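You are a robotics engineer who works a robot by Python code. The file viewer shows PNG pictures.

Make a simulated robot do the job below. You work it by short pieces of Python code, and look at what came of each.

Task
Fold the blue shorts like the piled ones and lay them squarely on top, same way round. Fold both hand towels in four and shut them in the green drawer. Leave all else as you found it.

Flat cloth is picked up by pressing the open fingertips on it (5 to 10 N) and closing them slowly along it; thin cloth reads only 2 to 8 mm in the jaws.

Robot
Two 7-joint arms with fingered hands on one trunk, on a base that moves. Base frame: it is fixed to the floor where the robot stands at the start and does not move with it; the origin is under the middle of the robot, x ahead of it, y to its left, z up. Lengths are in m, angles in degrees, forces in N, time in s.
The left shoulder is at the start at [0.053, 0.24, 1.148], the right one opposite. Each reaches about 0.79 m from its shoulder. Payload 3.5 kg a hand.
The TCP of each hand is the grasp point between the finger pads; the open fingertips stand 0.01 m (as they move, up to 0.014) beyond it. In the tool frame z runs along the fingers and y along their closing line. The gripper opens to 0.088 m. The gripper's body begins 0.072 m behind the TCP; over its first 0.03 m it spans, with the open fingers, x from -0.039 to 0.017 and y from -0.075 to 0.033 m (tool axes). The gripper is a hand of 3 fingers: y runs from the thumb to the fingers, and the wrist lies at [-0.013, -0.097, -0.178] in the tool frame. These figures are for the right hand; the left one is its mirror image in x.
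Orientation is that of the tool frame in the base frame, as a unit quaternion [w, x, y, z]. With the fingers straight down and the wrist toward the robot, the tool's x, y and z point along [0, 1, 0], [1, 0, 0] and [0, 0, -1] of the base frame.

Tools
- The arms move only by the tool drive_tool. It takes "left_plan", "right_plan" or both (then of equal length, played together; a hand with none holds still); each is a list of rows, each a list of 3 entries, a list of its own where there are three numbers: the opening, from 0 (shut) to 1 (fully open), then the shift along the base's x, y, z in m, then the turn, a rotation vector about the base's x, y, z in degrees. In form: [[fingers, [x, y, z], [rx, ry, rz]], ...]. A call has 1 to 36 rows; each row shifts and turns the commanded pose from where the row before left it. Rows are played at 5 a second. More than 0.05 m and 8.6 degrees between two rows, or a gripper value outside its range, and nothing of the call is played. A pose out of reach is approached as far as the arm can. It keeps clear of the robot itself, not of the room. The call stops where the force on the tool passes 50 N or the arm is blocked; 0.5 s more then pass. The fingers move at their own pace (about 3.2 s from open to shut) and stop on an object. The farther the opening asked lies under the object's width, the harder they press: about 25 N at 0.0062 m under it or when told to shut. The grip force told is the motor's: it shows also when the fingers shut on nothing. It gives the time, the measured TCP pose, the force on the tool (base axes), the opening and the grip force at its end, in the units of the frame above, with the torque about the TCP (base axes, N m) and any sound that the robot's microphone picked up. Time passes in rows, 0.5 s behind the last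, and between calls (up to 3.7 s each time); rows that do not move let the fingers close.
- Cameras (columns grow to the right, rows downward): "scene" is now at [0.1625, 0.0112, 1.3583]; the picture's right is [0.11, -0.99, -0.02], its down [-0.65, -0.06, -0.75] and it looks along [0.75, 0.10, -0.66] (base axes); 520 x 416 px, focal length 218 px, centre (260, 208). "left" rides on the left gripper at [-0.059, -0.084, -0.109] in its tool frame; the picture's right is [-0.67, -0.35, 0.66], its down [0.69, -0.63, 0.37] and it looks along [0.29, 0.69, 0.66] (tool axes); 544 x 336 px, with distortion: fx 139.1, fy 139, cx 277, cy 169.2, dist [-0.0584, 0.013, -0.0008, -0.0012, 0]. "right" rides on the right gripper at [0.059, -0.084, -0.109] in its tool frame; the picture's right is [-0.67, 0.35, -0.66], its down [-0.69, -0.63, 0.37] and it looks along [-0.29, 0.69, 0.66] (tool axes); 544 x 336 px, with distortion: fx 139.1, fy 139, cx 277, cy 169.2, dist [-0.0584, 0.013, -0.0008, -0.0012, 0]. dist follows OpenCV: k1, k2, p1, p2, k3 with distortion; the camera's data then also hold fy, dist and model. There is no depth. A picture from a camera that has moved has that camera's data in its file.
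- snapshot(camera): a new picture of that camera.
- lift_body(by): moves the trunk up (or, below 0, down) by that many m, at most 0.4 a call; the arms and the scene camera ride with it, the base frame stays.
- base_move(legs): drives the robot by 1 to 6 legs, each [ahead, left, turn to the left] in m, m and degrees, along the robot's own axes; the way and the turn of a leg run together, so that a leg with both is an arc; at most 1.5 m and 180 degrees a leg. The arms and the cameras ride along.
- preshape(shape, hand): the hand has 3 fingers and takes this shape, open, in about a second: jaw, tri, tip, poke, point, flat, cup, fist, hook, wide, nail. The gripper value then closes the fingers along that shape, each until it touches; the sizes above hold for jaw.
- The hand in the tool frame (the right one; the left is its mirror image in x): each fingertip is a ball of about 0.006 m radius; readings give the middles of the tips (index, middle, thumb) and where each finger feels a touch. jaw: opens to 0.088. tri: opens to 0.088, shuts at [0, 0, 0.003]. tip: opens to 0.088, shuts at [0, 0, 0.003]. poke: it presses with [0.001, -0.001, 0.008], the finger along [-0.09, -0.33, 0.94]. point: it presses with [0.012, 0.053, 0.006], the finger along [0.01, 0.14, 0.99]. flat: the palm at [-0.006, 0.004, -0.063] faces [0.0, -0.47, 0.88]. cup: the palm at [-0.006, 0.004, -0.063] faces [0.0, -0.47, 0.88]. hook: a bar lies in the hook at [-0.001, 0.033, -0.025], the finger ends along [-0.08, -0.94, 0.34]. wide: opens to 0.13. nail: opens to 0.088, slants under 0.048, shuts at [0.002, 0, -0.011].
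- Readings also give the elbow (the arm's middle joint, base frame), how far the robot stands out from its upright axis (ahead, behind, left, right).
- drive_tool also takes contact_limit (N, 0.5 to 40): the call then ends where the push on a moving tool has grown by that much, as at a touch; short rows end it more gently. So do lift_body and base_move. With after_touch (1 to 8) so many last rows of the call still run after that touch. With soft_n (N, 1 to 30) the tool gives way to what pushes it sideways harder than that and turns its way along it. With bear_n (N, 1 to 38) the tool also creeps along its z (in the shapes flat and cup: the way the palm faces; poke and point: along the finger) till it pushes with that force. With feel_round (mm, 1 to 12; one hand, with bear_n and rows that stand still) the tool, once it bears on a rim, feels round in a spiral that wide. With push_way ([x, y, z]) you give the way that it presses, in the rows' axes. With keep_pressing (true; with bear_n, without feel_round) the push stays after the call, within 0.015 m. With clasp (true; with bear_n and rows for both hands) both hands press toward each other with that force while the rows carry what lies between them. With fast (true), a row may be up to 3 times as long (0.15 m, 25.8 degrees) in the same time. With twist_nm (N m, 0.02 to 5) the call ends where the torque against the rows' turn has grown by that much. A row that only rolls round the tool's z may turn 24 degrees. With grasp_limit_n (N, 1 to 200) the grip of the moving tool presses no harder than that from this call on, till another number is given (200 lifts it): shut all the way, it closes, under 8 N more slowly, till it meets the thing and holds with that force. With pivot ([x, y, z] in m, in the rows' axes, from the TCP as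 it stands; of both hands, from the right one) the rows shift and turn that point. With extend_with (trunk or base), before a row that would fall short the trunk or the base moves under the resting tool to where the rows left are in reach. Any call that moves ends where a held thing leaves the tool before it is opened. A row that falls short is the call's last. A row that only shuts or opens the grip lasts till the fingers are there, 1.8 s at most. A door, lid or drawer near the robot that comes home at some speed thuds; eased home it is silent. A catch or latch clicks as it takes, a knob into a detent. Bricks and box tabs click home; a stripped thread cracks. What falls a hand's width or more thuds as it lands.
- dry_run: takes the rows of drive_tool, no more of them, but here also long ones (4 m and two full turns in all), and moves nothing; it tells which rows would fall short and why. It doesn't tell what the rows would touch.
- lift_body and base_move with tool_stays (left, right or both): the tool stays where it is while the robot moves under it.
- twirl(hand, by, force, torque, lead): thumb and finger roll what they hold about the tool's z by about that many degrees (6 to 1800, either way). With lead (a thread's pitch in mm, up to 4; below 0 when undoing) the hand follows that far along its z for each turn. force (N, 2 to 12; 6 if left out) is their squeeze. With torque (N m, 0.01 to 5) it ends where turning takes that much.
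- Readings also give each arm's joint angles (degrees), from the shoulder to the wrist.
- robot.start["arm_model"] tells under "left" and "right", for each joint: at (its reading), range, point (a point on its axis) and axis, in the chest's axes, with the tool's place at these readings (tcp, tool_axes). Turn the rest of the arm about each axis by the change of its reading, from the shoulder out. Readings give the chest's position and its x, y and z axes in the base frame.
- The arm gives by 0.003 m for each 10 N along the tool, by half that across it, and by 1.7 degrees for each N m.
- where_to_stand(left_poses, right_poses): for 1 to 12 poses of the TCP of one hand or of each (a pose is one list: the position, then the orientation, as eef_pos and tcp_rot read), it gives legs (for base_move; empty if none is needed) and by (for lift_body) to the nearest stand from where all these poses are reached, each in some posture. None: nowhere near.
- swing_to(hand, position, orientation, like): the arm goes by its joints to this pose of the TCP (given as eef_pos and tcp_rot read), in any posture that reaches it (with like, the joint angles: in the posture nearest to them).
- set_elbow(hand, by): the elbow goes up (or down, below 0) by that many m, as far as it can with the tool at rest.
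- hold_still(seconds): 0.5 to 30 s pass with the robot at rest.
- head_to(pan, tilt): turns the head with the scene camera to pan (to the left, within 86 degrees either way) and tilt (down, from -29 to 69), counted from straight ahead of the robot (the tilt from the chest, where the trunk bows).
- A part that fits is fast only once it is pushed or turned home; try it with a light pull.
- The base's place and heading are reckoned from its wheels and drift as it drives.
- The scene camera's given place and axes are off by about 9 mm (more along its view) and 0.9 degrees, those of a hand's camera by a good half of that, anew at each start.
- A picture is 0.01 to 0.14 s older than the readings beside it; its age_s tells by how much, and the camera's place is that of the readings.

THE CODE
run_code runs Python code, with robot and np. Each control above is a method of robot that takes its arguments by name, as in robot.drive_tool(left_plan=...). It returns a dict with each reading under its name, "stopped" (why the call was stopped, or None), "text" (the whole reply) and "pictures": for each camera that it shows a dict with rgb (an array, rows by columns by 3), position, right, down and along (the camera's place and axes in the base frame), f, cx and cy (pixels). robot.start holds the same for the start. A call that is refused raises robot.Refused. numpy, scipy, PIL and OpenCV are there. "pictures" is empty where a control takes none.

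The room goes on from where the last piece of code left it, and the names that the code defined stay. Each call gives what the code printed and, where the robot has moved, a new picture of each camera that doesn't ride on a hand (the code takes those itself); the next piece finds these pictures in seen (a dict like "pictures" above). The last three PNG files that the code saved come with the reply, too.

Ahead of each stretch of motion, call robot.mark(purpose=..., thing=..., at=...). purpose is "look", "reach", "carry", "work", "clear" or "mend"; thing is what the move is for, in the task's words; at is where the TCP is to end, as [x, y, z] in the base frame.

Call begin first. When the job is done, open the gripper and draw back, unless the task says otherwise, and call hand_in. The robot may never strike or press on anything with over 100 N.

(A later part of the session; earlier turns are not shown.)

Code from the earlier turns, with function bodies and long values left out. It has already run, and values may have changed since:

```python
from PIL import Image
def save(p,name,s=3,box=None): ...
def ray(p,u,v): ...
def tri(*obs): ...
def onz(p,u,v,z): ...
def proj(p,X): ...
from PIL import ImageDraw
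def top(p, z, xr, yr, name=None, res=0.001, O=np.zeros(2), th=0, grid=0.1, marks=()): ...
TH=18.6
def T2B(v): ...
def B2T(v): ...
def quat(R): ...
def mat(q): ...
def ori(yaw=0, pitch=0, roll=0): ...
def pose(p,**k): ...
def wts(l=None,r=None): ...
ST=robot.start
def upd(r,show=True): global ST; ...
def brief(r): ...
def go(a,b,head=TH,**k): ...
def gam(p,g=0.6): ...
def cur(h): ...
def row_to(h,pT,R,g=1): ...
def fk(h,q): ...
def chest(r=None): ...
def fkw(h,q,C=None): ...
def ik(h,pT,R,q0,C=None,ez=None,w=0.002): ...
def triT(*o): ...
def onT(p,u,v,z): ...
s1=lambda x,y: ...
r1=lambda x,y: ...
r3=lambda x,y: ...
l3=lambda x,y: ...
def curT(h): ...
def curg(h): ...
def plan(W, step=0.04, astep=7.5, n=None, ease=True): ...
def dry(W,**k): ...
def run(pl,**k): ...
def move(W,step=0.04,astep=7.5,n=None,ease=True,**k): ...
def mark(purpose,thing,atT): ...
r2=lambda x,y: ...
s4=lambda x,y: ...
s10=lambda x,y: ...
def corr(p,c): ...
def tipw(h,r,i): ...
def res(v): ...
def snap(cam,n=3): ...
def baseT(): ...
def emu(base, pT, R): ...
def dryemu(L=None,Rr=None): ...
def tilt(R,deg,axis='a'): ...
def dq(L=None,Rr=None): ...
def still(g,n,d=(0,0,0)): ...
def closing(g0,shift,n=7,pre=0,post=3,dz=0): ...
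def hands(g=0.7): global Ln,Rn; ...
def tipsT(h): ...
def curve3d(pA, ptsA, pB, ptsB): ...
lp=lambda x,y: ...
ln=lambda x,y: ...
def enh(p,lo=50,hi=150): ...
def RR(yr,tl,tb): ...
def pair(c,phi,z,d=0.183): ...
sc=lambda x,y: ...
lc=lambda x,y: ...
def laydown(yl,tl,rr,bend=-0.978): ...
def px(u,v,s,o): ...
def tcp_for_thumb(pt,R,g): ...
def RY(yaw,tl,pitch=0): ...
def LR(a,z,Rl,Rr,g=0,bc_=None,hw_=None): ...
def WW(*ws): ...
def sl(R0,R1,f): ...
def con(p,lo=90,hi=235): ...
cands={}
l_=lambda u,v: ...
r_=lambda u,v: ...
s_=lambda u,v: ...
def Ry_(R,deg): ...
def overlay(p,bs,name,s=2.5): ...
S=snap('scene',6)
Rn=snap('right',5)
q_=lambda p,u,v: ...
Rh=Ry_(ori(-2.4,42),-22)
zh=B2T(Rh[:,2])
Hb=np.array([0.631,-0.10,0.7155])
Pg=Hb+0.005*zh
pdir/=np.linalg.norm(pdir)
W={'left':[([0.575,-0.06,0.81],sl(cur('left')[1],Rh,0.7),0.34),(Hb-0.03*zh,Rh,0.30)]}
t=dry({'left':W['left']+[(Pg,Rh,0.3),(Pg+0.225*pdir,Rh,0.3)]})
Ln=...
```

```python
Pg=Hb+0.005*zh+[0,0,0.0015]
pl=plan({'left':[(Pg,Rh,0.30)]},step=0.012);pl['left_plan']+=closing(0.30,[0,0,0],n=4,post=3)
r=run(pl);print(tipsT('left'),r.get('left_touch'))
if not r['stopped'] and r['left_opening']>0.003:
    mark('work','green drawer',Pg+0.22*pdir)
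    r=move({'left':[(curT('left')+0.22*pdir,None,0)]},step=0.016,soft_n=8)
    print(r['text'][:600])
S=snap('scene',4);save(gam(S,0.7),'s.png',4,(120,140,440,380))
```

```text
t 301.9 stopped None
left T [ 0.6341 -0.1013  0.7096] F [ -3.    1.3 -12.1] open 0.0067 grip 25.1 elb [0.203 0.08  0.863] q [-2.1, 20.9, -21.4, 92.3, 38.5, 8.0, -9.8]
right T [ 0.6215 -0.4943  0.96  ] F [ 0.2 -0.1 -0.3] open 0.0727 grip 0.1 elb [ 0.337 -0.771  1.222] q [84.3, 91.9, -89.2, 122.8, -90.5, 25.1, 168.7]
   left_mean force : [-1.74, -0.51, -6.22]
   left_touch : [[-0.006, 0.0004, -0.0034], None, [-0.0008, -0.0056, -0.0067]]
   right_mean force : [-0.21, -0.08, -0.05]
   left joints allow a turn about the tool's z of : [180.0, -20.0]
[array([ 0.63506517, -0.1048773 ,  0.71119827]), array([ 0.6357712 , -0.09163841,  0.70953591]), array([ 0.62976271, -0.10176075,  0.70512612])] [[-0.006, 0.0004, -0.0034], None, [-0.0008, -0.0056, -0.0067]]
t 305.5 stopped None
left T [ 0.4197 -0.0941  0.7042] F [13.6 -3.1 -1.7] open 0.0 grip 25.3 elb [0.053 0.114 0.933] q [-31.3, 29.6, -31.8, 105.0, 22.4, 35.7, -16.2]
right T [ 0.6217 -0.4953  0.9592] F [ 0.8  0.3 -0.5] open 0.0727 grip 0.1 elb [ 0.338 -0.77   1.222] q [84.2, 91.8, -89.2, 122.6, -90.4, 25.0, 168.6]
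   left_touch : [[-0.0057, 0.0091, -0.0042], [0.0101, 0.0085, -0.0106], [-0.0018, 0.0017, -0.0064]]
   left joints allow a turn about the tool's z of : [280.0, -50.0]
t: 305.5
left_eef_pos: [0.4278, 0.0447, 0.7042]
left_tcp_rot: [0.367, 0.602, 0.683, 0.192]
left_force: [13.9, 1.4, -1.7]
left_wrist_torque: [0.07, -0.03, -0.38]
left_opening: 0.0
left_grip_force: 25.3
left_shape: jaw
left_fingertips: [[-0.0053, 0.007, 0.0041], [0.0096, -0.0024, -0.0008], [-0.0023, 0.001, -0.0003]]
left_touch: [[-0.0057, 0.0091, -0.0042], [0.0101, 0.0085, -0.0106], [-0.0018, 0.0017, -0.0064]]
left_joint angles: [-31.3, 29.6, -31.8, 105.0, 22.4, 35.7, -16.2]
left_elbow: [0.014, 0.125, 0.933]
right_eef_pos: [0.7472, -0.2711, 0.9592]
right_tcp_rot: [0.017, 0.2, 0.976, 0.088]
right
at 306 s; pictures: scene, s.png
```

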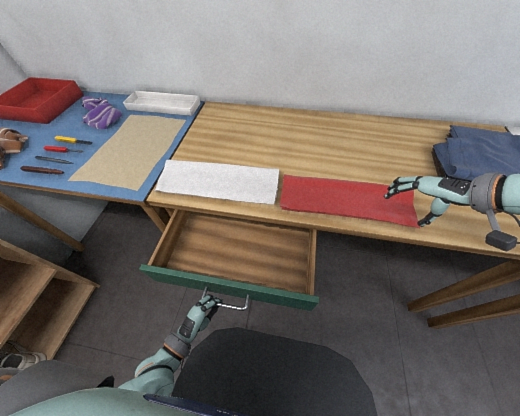

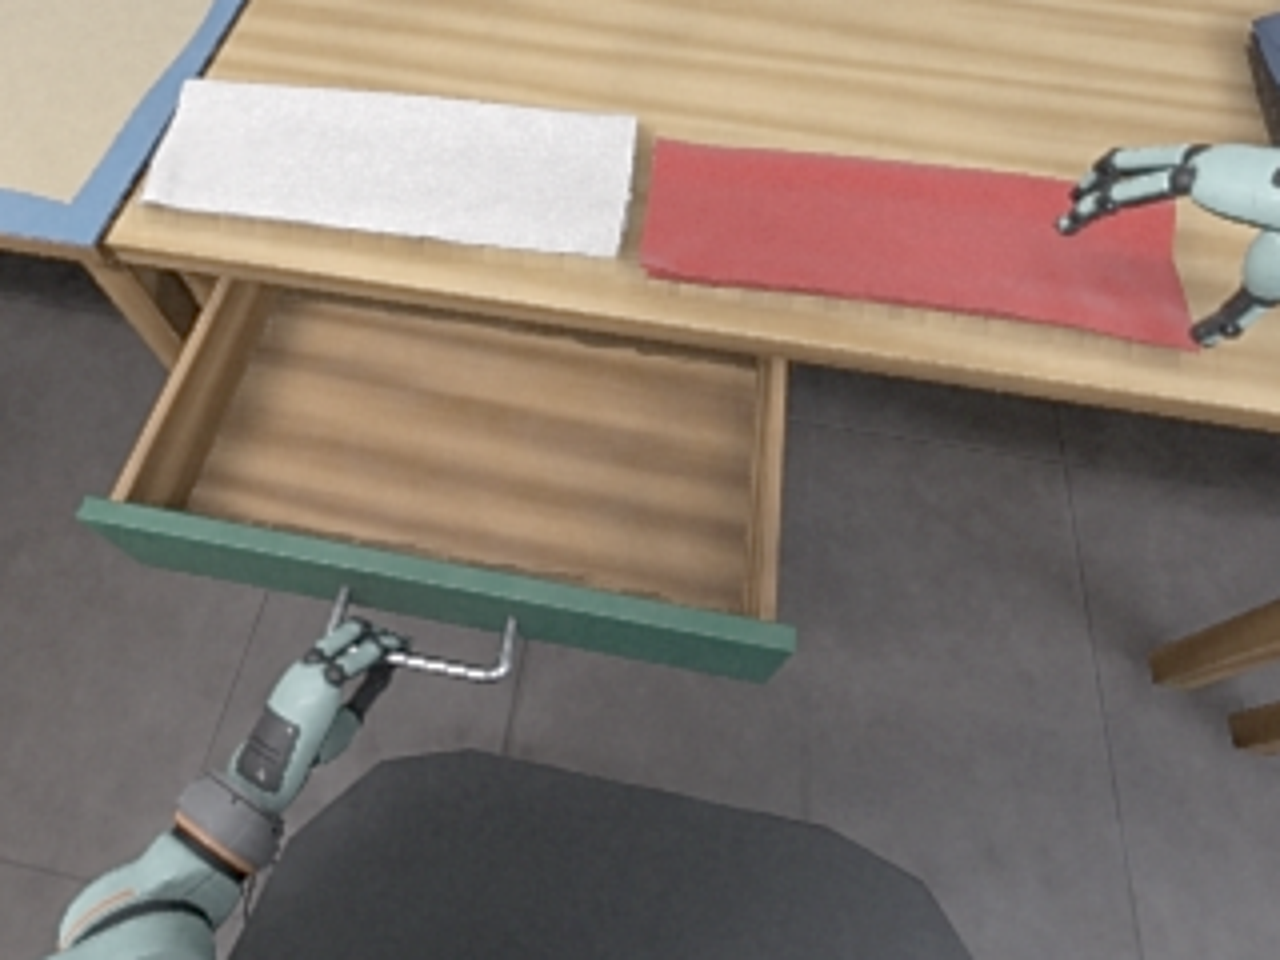

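```python
S=snap('scene',8);Rn=snap('right',6)
s_=lambda u,v:(S,*px(u,v,4,(120,140)))
for nm,u,v,z in (('face top front L',78,515,0.77),('face top back L',85,497,0.77),('face top back R',796,628,0.77),('face top front R',795,650,0.77)): print(nm,onT(*s_(u,v),z))
save(gam(Rn,0.7),'r.png',6,(60,40,260,240));save(gam(S,0.7),'s.png',7,(130,195,330,320))
```

```text
face top front L [0.4656 0.1281 0.77  ]
face top back L [0.4782 0.1293 0.77  ]
face top back R [ 0.4631 -0.3516  0.77  ]
face top front R [ 0.4501 -0.351   0.77  ]
at 306 s; pictures: r.png, s.png
```

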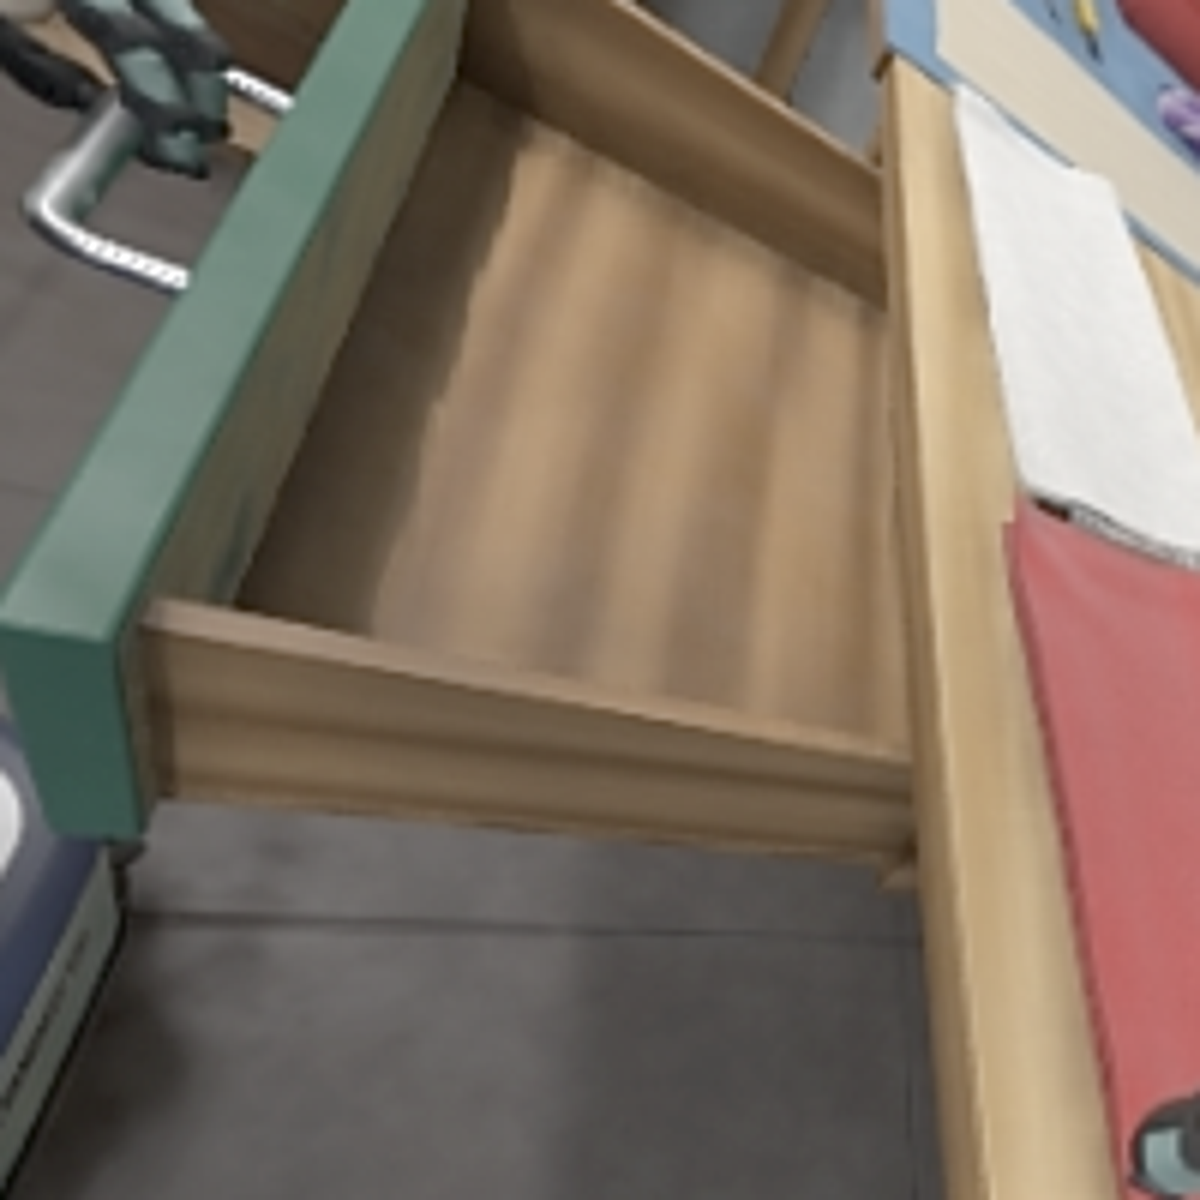

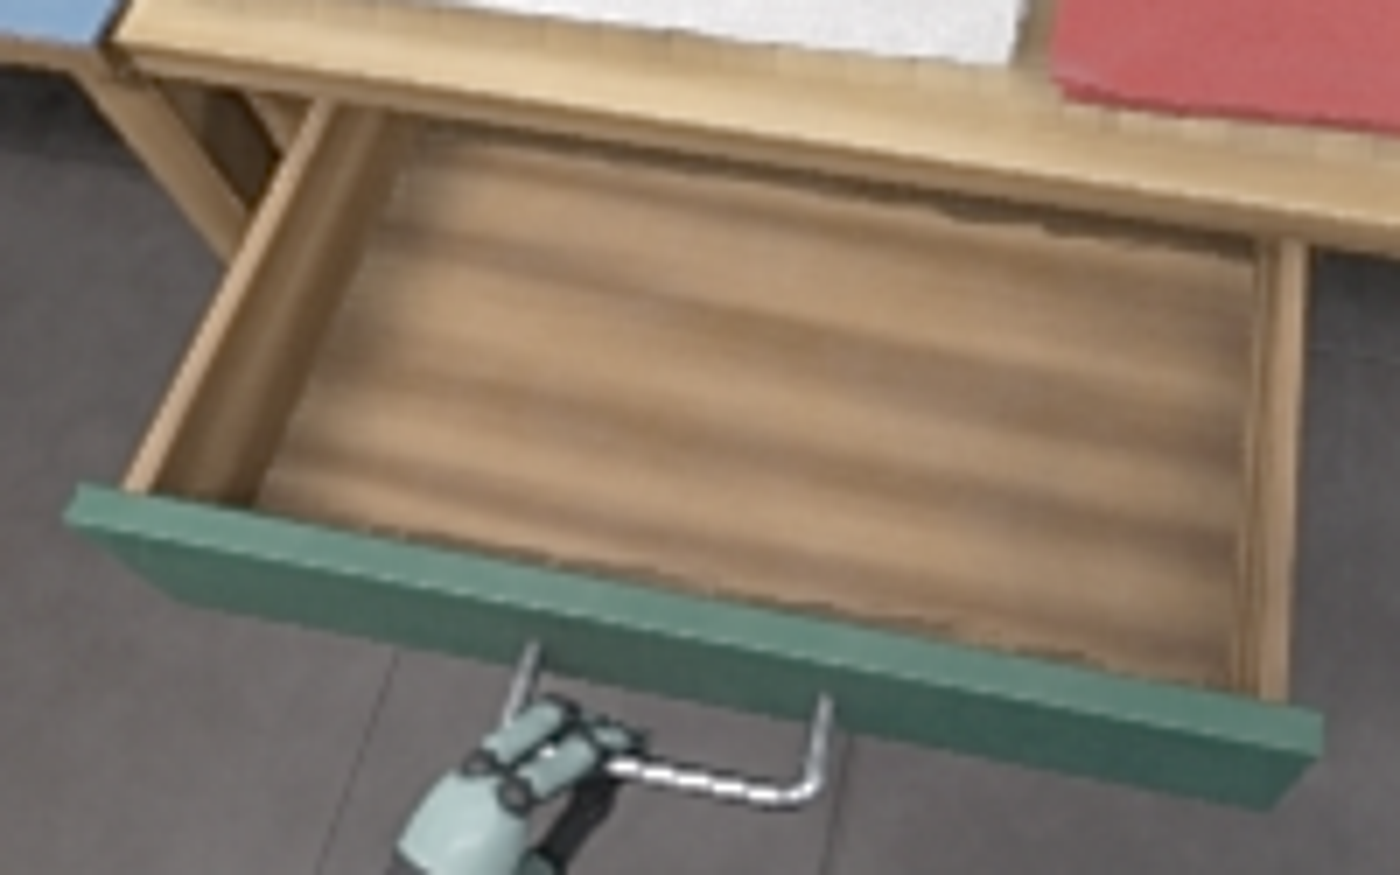

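```python
r_=lambda u,v:(Rn,*px(u,v,6,(60,40)));s_=lambda u,v:(S,*px(u,v,7,(130,195)))
print('face top back R',triT(r_(105,640),s_(1323,715)))
print('face bottom R',triT(r_(60,835),s_(1270,812)))
for z in (0.665,0.67,0.675,0.68,0.685):
    print(z,'left floor edge R',onT(*r_(530,118),z)[:2],onT(*r_(880,312),z)[:2],'S',onT(*s_(258,505),z)[:2],onT(*s_(415,130),z)[:2],'front edge R',onT(*r_(458,75),z)[:2],onT(*r_(237,600),z)[:2],'right S',onT(*s_(1228,680),z)[:2],onT(*s_(1257,260),z)[:2])
for z in (0.75,0.76,0.77):
    print(z,'right wall top R',onT(*r_(150,598),z)[:2],onT(*r_(908,745),z)[:2],'S',onT(*s_(1260,695),z)[:2],onT(*s_(1283,245),z)[:2],'left S',onT(*s_(150,492),z)[:2],onT(*s_(338,103),z)[:2])
```

```text
face top back R (array([ 0.465 , -0.3506,  0.7693]), [0.0021, 0.0021])
face bottom R (array([ 0.4521, -0.3502,  0.6621]), [0.0014, 0.0014])
0.665 left floor edge R [0.5137 0.1251] [0.7178 0.1134] S [0.5125 0.1107] [0.7234 0.1101] front edge R [0.4831 0.1291] [ 0.4697 -0.2569] right S [ 0.4996 -0.3319] [ 0.706  -0.3392]
0.67 left floor edge R [0.5137 0.1165] [0.715 0.105] S [0.511  0.1082] [0.7203 0.1076] front edge R [0.4836 0.1205] [ 0.4703 -0.2605] right S [ 0.4981 -0.3313] [ 0.703  -0.3385]
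0.675 left floor edge R [0.5138 0.108 ] [0.7124 0.0965] S [0.5095 0.1055] [0.7173 0.1049] front edge R [0.484  0.1119] [ 0.471  -0.2641] right S [ 0.4968 -0.3306] [ 0.7001 -0.3378]
0.68 left floor edge R [0.5138 0.0994] [0.7098 0.0881] S [0.5079 0.1029] [0.7142 0.1022] front edge R [0.4844 0.1032] [ 0.4716 -0.2676] right S [ 0.4953 -0.3299] [ 0.6971 -0.3371]
0.685 left floor edge R [0.5138 0.0908] [0.7072 0.0797] S [0.5064 0.1003] [0.7111 0.0997] front edge R [0.4849 0.0946] [ 0.4722 -0.2712] right S [ 0.494  -0.3293] [ 0.6942 -0.3364]
0.75 right wall top R [ 0.467 -0.322] [ 0.6665 -0.3286] S [ 0.472  -0.3325] [ 0.6651 -0.3381] left S [0.4856 0.1122] [0.6811 0.1079]
0.76 right wall top R [ 0.4687 -0.329 ] [ 0.6614 -0.3354] S [ 0.4692 -0.3309] [ 0.6591 -0.3365] left S [0.4826 0.1061] [0.6747 0.1019]
0.77 right wall top R [ 0.4704 -0.336 ] [ 0.6564 -0.3421] S [ 0.4664 -0.3294] [ 0.653  -0.3349] left S [0.4796 0.1002] [0.6685 0.096 ]
at 306 s; pictures: none, as the robot has not moved
```

```python
W={'left':[(curT('left')+0.022*pdir,None,0)]}
t=dry(W,step=0.006)
if t.startswith('every'):
    mark('work','green drawer',curT('left')+0.022*pdir)
    r=move(W,step=0.006,contact_limit=10)
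S=snap('scene',4);save(gam(S,0.7),'s.png',4,(120,140,440,380))
```

```text
5 rows: every row is in reach
t 306.9 stopped None
left T [ 0.3987 -0.0933  0.7042] F [11.4 -6.6  0.2] open 0.0 grip 24.7 elb [0.043 0.115 0.942] q [-33.8, 30.4, -32.8, 105.0, 20.3, 39.0, -16.9]
right T [ 0.6217 -0.4955  0.9593] F [ 0.8  0.2 -0.5] open 0.0727 grip 0.0 elb [ 0.338 -0.77   1.222] q [84.3, 91.8, -89.2, 122.6, -90.4, 25.0, 168.6]
   left_touch : [[-0.0069, 0.0083, -0.0036], [0.01, 0.009, -0.0118], [-0.0017, 0.0011, -0.0055]]
   left joints allow a turn about the tool's z of : [270.0, -50.0]
at 307 s; pictures: scene, s.png
```

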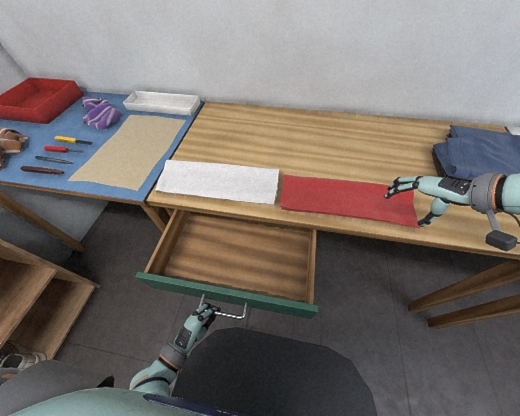

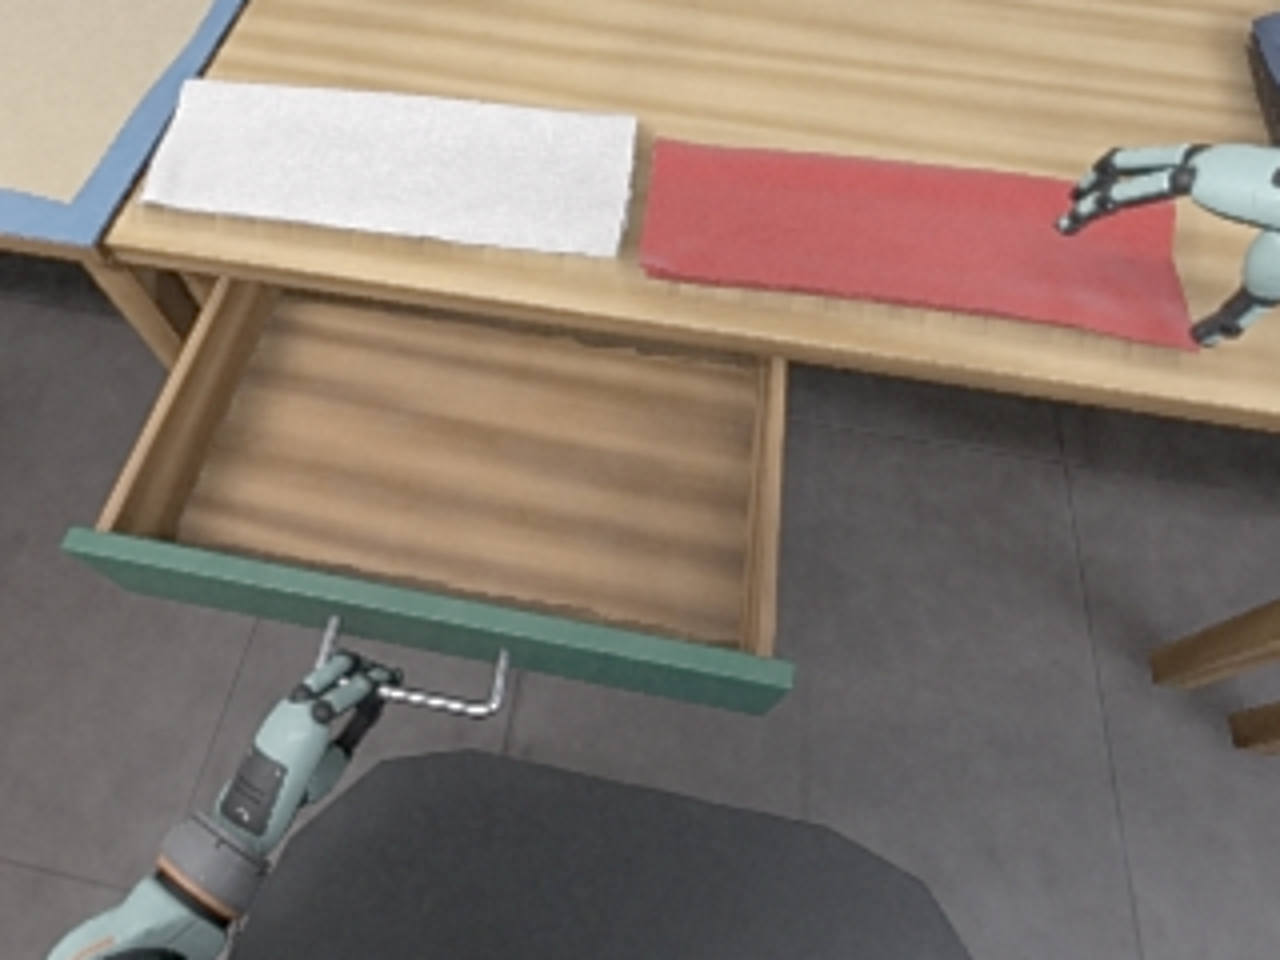

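```python
c=curT('left');Rcur=cur('left')[1]
for mid in ([0.40,-0.03,0.83],[0.40,0.0,0.82],[0.39,0.03,0.80]):
    W={'left':[(c-0.032*zh,Rcur,0.34),(mid,sl(Rcur,ori(-80,10),0.3),0.45),([0.54,0.04,0.91],sl(Rcur,ori(-80,10),0.7),0.7),([0.70,0.04,0.93],ori(-85,5),0.9)]}
    t=dry(W,step=0.035)
    if t.startswith('every'): break
if t.startswith('every'):
    mark('clear','green drawer',[0.70,0.04,0.93])
    pl=plan(W,step=0.035);pl['left_plan']=still(0.2,1)+still(0.34,3)+[[max(r[0],0.34)]+r[1:] for r in pl['left_plan']]
    run(pl)
S=snap('scene',4);save(gam(S,0.7),'s.png',4,(120,140,440,380))
```

```text
16 rows: left hand would fall short: row 15, 16 (row 15: joint 1, 2 at its end (1 is at the shoulder); short by 0.008 m and 1.0 degrees; another posture of the arm reaches the last pose; with extend_with the robot looks for a place from which the rows are in reach)
16 rows: left hand would fall short: row 15, 16 (row 15: joint 1, 2 at its end (1 is at the shoulder); short by 0.008 m and 1.0 degrees; another posture of the arm reaches the last pose; with extend_with the robot looks for a place from which the rows are in reach)
17 rows: left hand would fall short: row 16, 17 (row 16: joint 1, 2 at its end (1 is at the shoulder); short by 0.008 m and 1.0 degrees; another posture of the arm reaches the last pose; with extend_with the robot looks for a place from which the rows are in reach)
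at 307 s; pictures: scene, s.png
```

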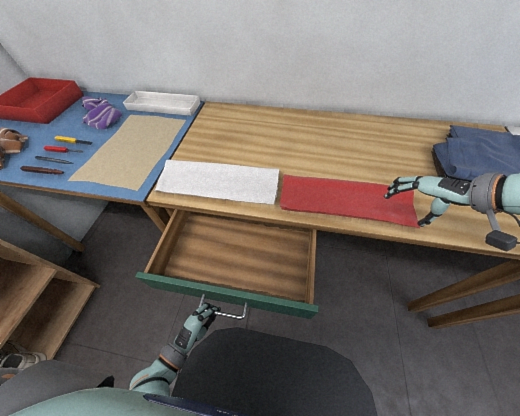

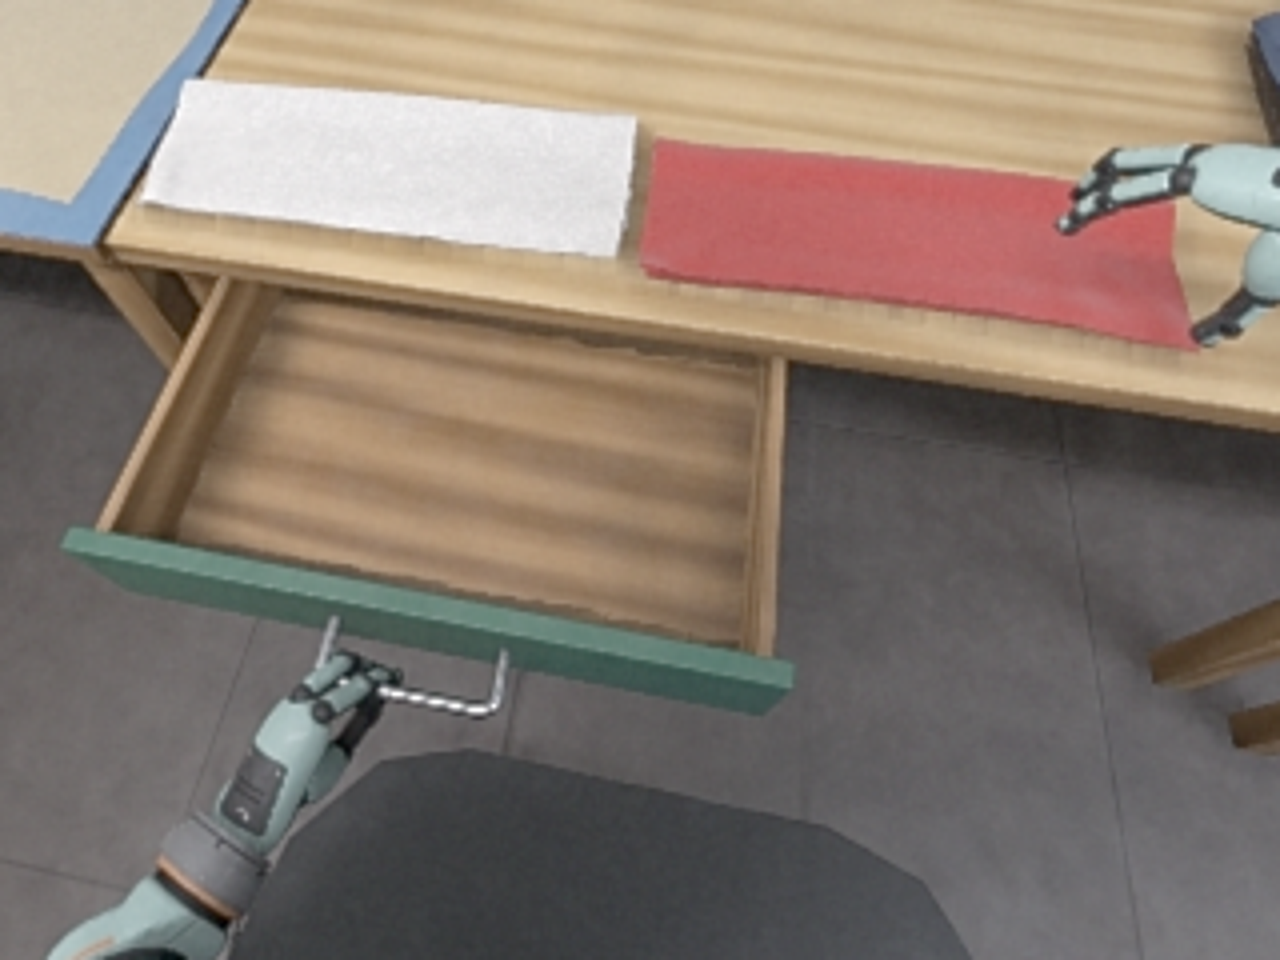

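```python
q0=np.array(ST['left_joint angles'])
P1=np.array([0.39,-0.04,0.84]);R1=sl(Rcur,ori(-60,20),0.3)
qa,e,ea,_=ik('left',P1,R1,q0);print(qa.round(0),e)
PL=np.array([0.70,0.03,0.93]);RL=ori(-88,3)
qb,e,ea,_=ik('left',PL,RL,np.array([55,55,-30,75,135,-100,-40.]));print(qb.round(0),e)
PsL=[];RsL=[]
for f in np.linspace(0,1,7):
    p,R,pts=fkw('left',qa+(qb-qa)*f,None);PsL.append(B2T(p));RsL.append(R);print(B2T(p).round(3),'z',B2T(R[:,2]).round(2),'y',B2T(R[:,1]).round(2))
W={'left':[(c-0.032*zh,Rcur,0.34),(P1,R1,0.4),([0.52,0.0,0.90],RsL[2],0.6),([0.63,0.02,0.93],RsL[4],0.8),(PL,RL,0.9)]}
t=dry(W,step=0.035)
qr0=np.array(ST['right_joint angles']);PR=np.array([0.745,-0.43,0.90]);RRp=ori(89,0)
qrb,e,ea,_=ik('right',PR,RRp,np.array([59,30,-15,55,105,-105,-40.]));print(qrb.round(0),e)
for f in np.linspace(0,1,7):
    p,R,pts=fkw('right',qr0+(qrb-qr0)*f,None);print(B2T(p).round(3),'z',B2T(R[:,2]).round(2),'y',B2T(R[:,1]).round(2))
```

```text
[-50.  55. -14. 138.  32.  17.  -8.] 6.59027858469957e-06
[  51.   61.  -29.   76.  138. -101.  -38.] 9.350577110395009e-07
[ 0.39 -0.04  0.84] z [ 0.5  -0.43 -0.76] y [ 0.71 -0.3   0.64]
[ 0.44  -0.015  0.766] z [ 0.35 -0.3  -0.89] y [ 0.76 -0.46  0.45]
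[0.495 0.006 0.725] z [ 0.19 -0.19 -0.96] y [ 0.75 -0.61  0.27]
[0.553 0.021 0.722] z [ 0.06 -0.1  -0.99] y [ 0.66 -0.74  0.11]
[0.61  0.029 0.759] z [-0.03 -0.05 -1.  ] y [ 0.51 -0.86  0.03]
[0.661 0.031 0.831] z [-0.05 -0.03 -1.  ] y [ 0.3  -0.95  0.01]
[0.7  0.03 0.93] z [ 0.   -0.05 -1.  ] y [ 0.03 -1.    0.05]
18 rows: left hand would fall short: row 7, 8 (row 7: joint 4 at its end (1 is at the shoulder); short by 0.011 m and 2.0 degrees; another posture of the arm reaches the last pose; with extend_with the robot looks for a place from which the rows are in reach)
[  61.   29.  -19.   61.  113. -112.  -30.] 2.6381222923462516e-06
[ 0.62  -0.495  0.962] z [ 0.12  0.13 -0.98] y [0.66 0.73 0.18]
[ 0.718 -0.429  1.055] z [ 0.52  0.37 -0.77] y [0.39 0.69 0.6 ]
[ 0.816 -0.442  1.138] z [ 0.84  0.24 -0.48] y [0.31 0.52 0.8 ]
[ 0.879 -0.507  1.133] z [ 0.83 -0.16 -0.53] y [0.55 0.38 0.75]
[ 0.877 -0.542  1.041] z [ 0.47 -0.37 -0.8 ] y [0.87 0.36 0.35]
[ 0.818 -0.505  0.944] z [ 0.11 -0.31 -0.94] y [ 0.72  0.68 -0.14]
[ 0.745 -0.43   0.9  ] z [-0. -0. -1.] y [0.02 1.   0.  ]
at 307 s; pictures: scene
```

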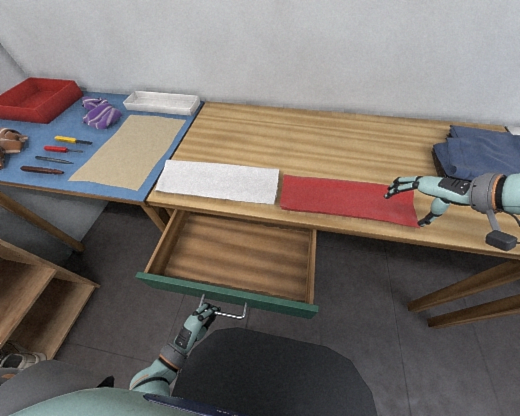

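```python
for nm,wp in {'a':[([0.40,-0.05,0.80],Rcur),([0.50,-0.02,0.83],RsL[1]),([0.61,0.01,0.88],RsL[3])],
              'b':[([0.40,-0.05,0.80],Rcur),([0.52,-0.02,0.835],RsL[2]),([0.63,0.01,0.88],RsL[4])],
              'c':[([0.40,-0.05,0.80],Rcur),([0.52,-0.02,0.84],ori(-10,30)),([0.64,0.01,0.89],ori(-40,8))],
              'd':[([0.40,-0.05,0.80],Rcur),([0.52,-0.02,0.84],ori(-20,15)),([0.64,0.01,0.89],ori(-50,0))]}.items():
    W={'left':[(c-0.032*zh,Rcur,0.34)]+[(p,R,g) for (p,R),g in zip(wp,(0.4,0.6,0.8))]+[(PL,RL,0.9)]};cands[nm]=W
    print(nm);t=dry({'left':W['left']+[([0.78,-0.005,0.815],ori(-90),0.9)]},step=0.035)
W={'right':[([0.745,-0.43,0.90],ori(89),0.9),([0.763,-0.426,0.815],ori(89),0.9),([0.72,-0.40,1.04],ori(89),0.9),([0.55,-0.30,0.97],ori(89),0.9),([0.55,-0.15,0.70],ori(89,-20),0.9)]}
t=dry(W,step=0.045)
```

```text
a
23 rows: every row is in reach
b
23 rows: every row is in reach
c
26 rows: every row is in reach
d
25 rows: every row is in reach
33 rows: every row is in reach
at 307 s; pictures: scene
```

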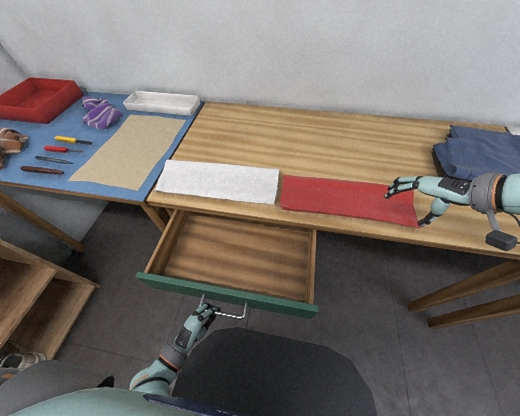

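```python
Rred=ori(89.5,0);rc=curT('right');Rrc=cur('right')[1]
W={'left':cands['b']['left'],'right':[(rc,Rrc,0.8),([0.655,-0.48,0.95],sl(Rrc,Rred,0.25),0.83),([0.71,-0.455,0.92],sl(Rrc,Rred,0.6),0.86),([0.75,-0.433,0.88],sl(Rrc,Rred,0.9),0.9),([0.7625,-0.4265,0.85],Rred,0.9)]}
t=dry(W,step=0.035)
if t.startswith('every'):
    mark('clear','green drawer',c-0.032*zh)
    run({'left_plan':still(0.2,1)+still(0.34,2)})
    mark('reach','red hand towel',[0.7625,-0.4265,0.815])
    move(W,step=0.035)
    print(tipsT('right'))
    S=snap('scene',4);save(gam(S,0.7),'s.png',4,(120,120,460,360));Rn=snap('right',4);Ln=snap('left',4)
    top(gam(Rn,0.8),0.806,(0.62,0.88),(-0.68,-0.18),'r.png',res=0.0005,th=TH,grid=0.05,marks=tipsT('right'))
    save(gam(Ln,0.8),'l.png',2.5)
```

```text
19 rows: every row is in reach
t 309.8 stopped None
left T [ 0.4003 -0.094   0.7036] F [ 1.3  2.1 -0.4] open 0.029 grip 0.1 elb [0.044 0.114 0.94 ] q [-33.4, 29.9, -32.7, 104.8, 20.5, 38.6, -16.9]
right T [ 0.6209 -0.4947  0.9596] F [0.6 1.2 0.6] open 0.0727 grip 0.0 elb [ 0.339 -0.77   1.221] q [84.2, 91.5, -89.2, 122.3, -90.3, 25.1, 168.4]
   left_mean force : [0.89, 2.1, -1.35]
   right_mean force : [0.31, 1.26, 0.7]
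   left joints allow a turn about the tool's z of : [270.0, -50.0]
t 314.6 stopped None
left T [0.6923 0.0336 0.9292] F [-0.4  1.6 -1.1] open 0.0803 grip 0.2 elb [0.42  0.21  1.077] q [50.0, 64.0, -30.9, 80.0, 139.2, -98.6, -38.4]
right T [ 0.7626 -0.4269  0.8503] F [0.1 1.1 1.5] open 0.081 grip 0.1 elb [ 0.506 -0.605  1.115] q [81.3, 40.9, -83.7, 49.9, -67.1, 72.7, 77.9]
   left joints allow a turn about the tool's z of : [40.0, -150.0]
   right joints allow a turn about the tool's z of : [40.0, -10.0]
[array([ 0.75779031, -0.381168  ,  0.84547529]), array([ 0.77177463, -0.38242754,  0.84660328]), array([ 0.76183379, -0.47341982,  0.84681411])]
at 315 s; pictures: scene, s.png, r.png, l.png
```

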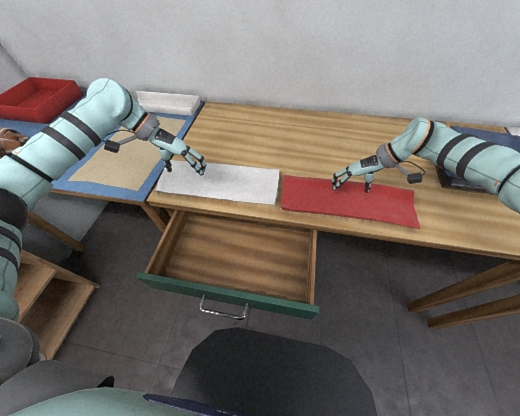

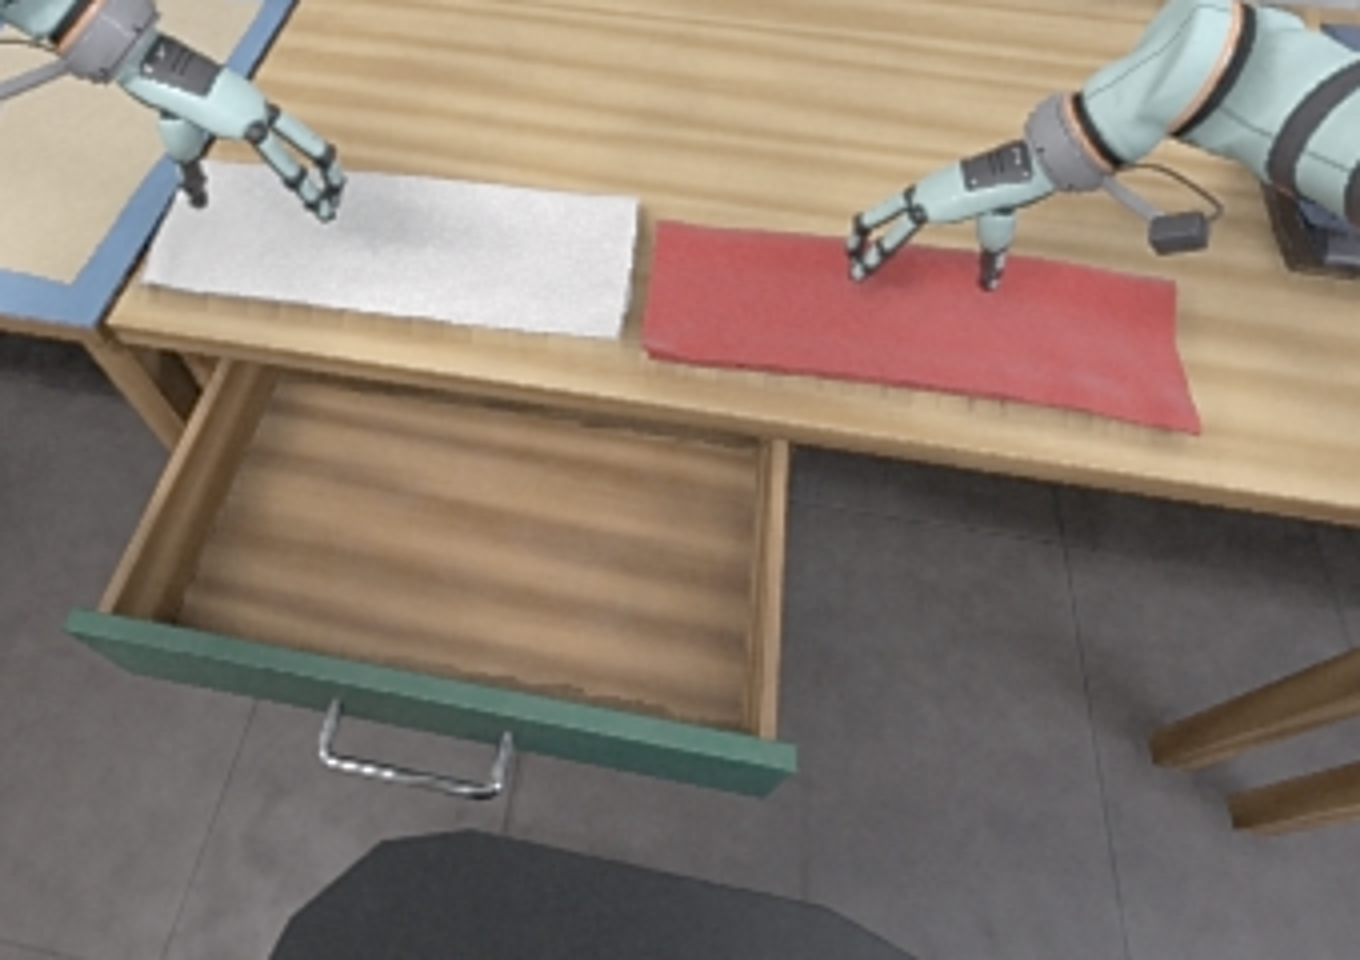

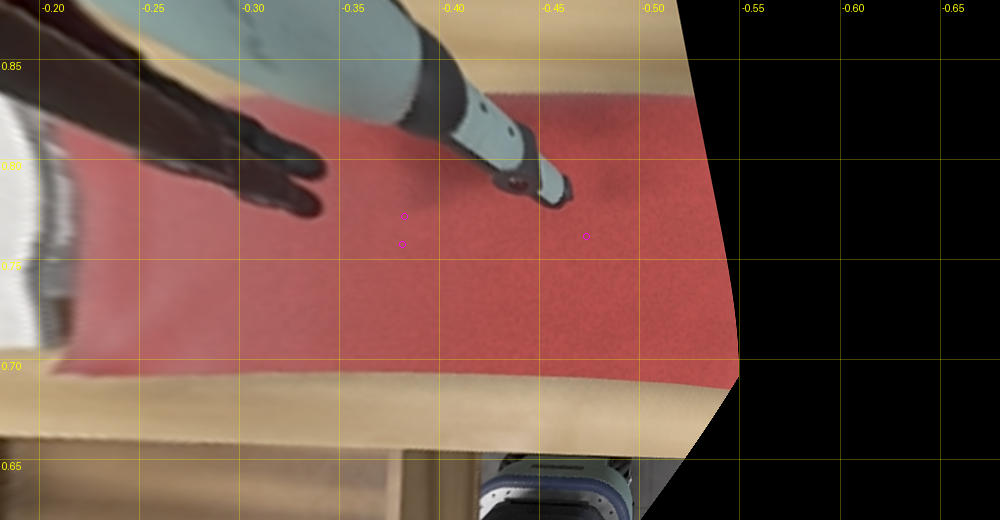

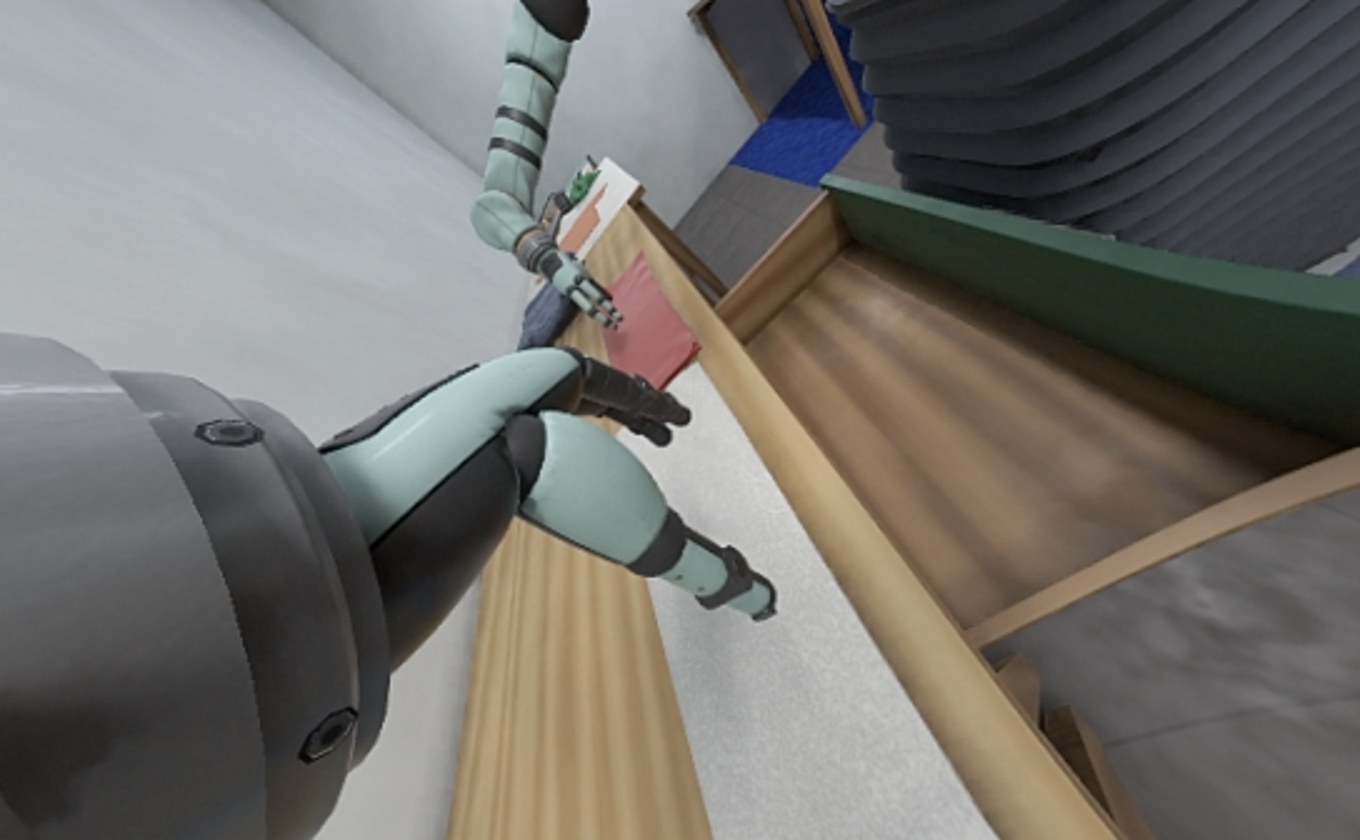

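```python
move({'right':[([0.7625,-0.4265,0.818],Rred,0.88)]},step=0.014)
r=run({'right_plan':still(0.88,6)},bear_n=8)
print(tipsT('right'))
if B2T(r['right_force'])[2]>5:
    r=run({'right_plan':closing(0.88,[0,0,0],n=18,post=3)},bear_n=8)
Rn=snap('right',3);S=snap('scene',4)
save(gam(S,0.7),'s.png',7,(260,130,440,250));save(gam(Rn,0.7),'r.png',4,(120,60,400,300))
```

```text
t 315.7 stopped None
left T [0.6922 0.0338 0.9293] F [-0.4  1.5 -0.9] open 0.0803 grip 0.0 elb [0.42  0.21  1.077] q [50.0, 64.0, -30.9, 80.0, 139.2, -98.6, -38.4]
right T [ 0.7622 -0.4266  0.818 ] F [0.1 0.8 1.7] open 0.0764 grip 0.1 elb [ 0.507 -0.593  1.094] q [78.5, 37.3, -83.5, 44.4, -66.7, 72.2, 74.2]
   right joints allow a turn about the tool's z of : [30.0, -10.0]
t 317.1 stopped None
left T [0.6921 0.0337 0.9293] F [-0.6  1.4 -1.1] open 0.0803 grip 0.0 elb [0.421 0.21  1.077] q [50.1, 64.0, -31.0, 79.9, 139.2, -98.6, -38.4]
right T [ 0.7624 -0.4268  0.8153] F [ 0.6 -0.3  6.9] open 0.0759 grip 0.0 elb [ 0.507 -0.591  1.092] q [78.2, 36.8, -83.4, 43.7, -66.6, 72.2, 73.7]
   left_mean force : [-1.02, 1.16, -1.05]
   right_mean force : [0.69, 0.3, 5.6]
   right joints allow a turn about the tool's z of : [30.0, -10.0]
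[array([ 0.7580286 , -0.3816086 ,  0.81244009]), array([ 0.77221084, -0.38297174,  0.81319898]), array([ 0.76228988, -0.47236383,  0.81284011])]
t 324.4 stopped None
left T [0.6922 0.0337 0.9295] F [ 0.4  1.2 -0.5] open 0.0803 grip 0.2 elb [0.421 0.209 1.077] q [50.2, 63.9, -31.0, 79.7, 139.2, -98.7, -38.4]
right T [ 0.7623 -0.4259  0.8138] F [-0.6  1.5  7.8] open 0.0138 grip 25.5 elb [ 0.508 -0.589  1.091] q [78.1, 36.4, -83.4, 43.0, -66.6, 72.4, 73.2]
   left_mean force : [-0.41, 1.19, -0.81]
   right_mean force : [-0.11, 1.22, 7.17]
   right joints allow a turn about the tool's z of : [30.0, -10.0]
at 324 s; pictures: scene, s.png, r.png
```

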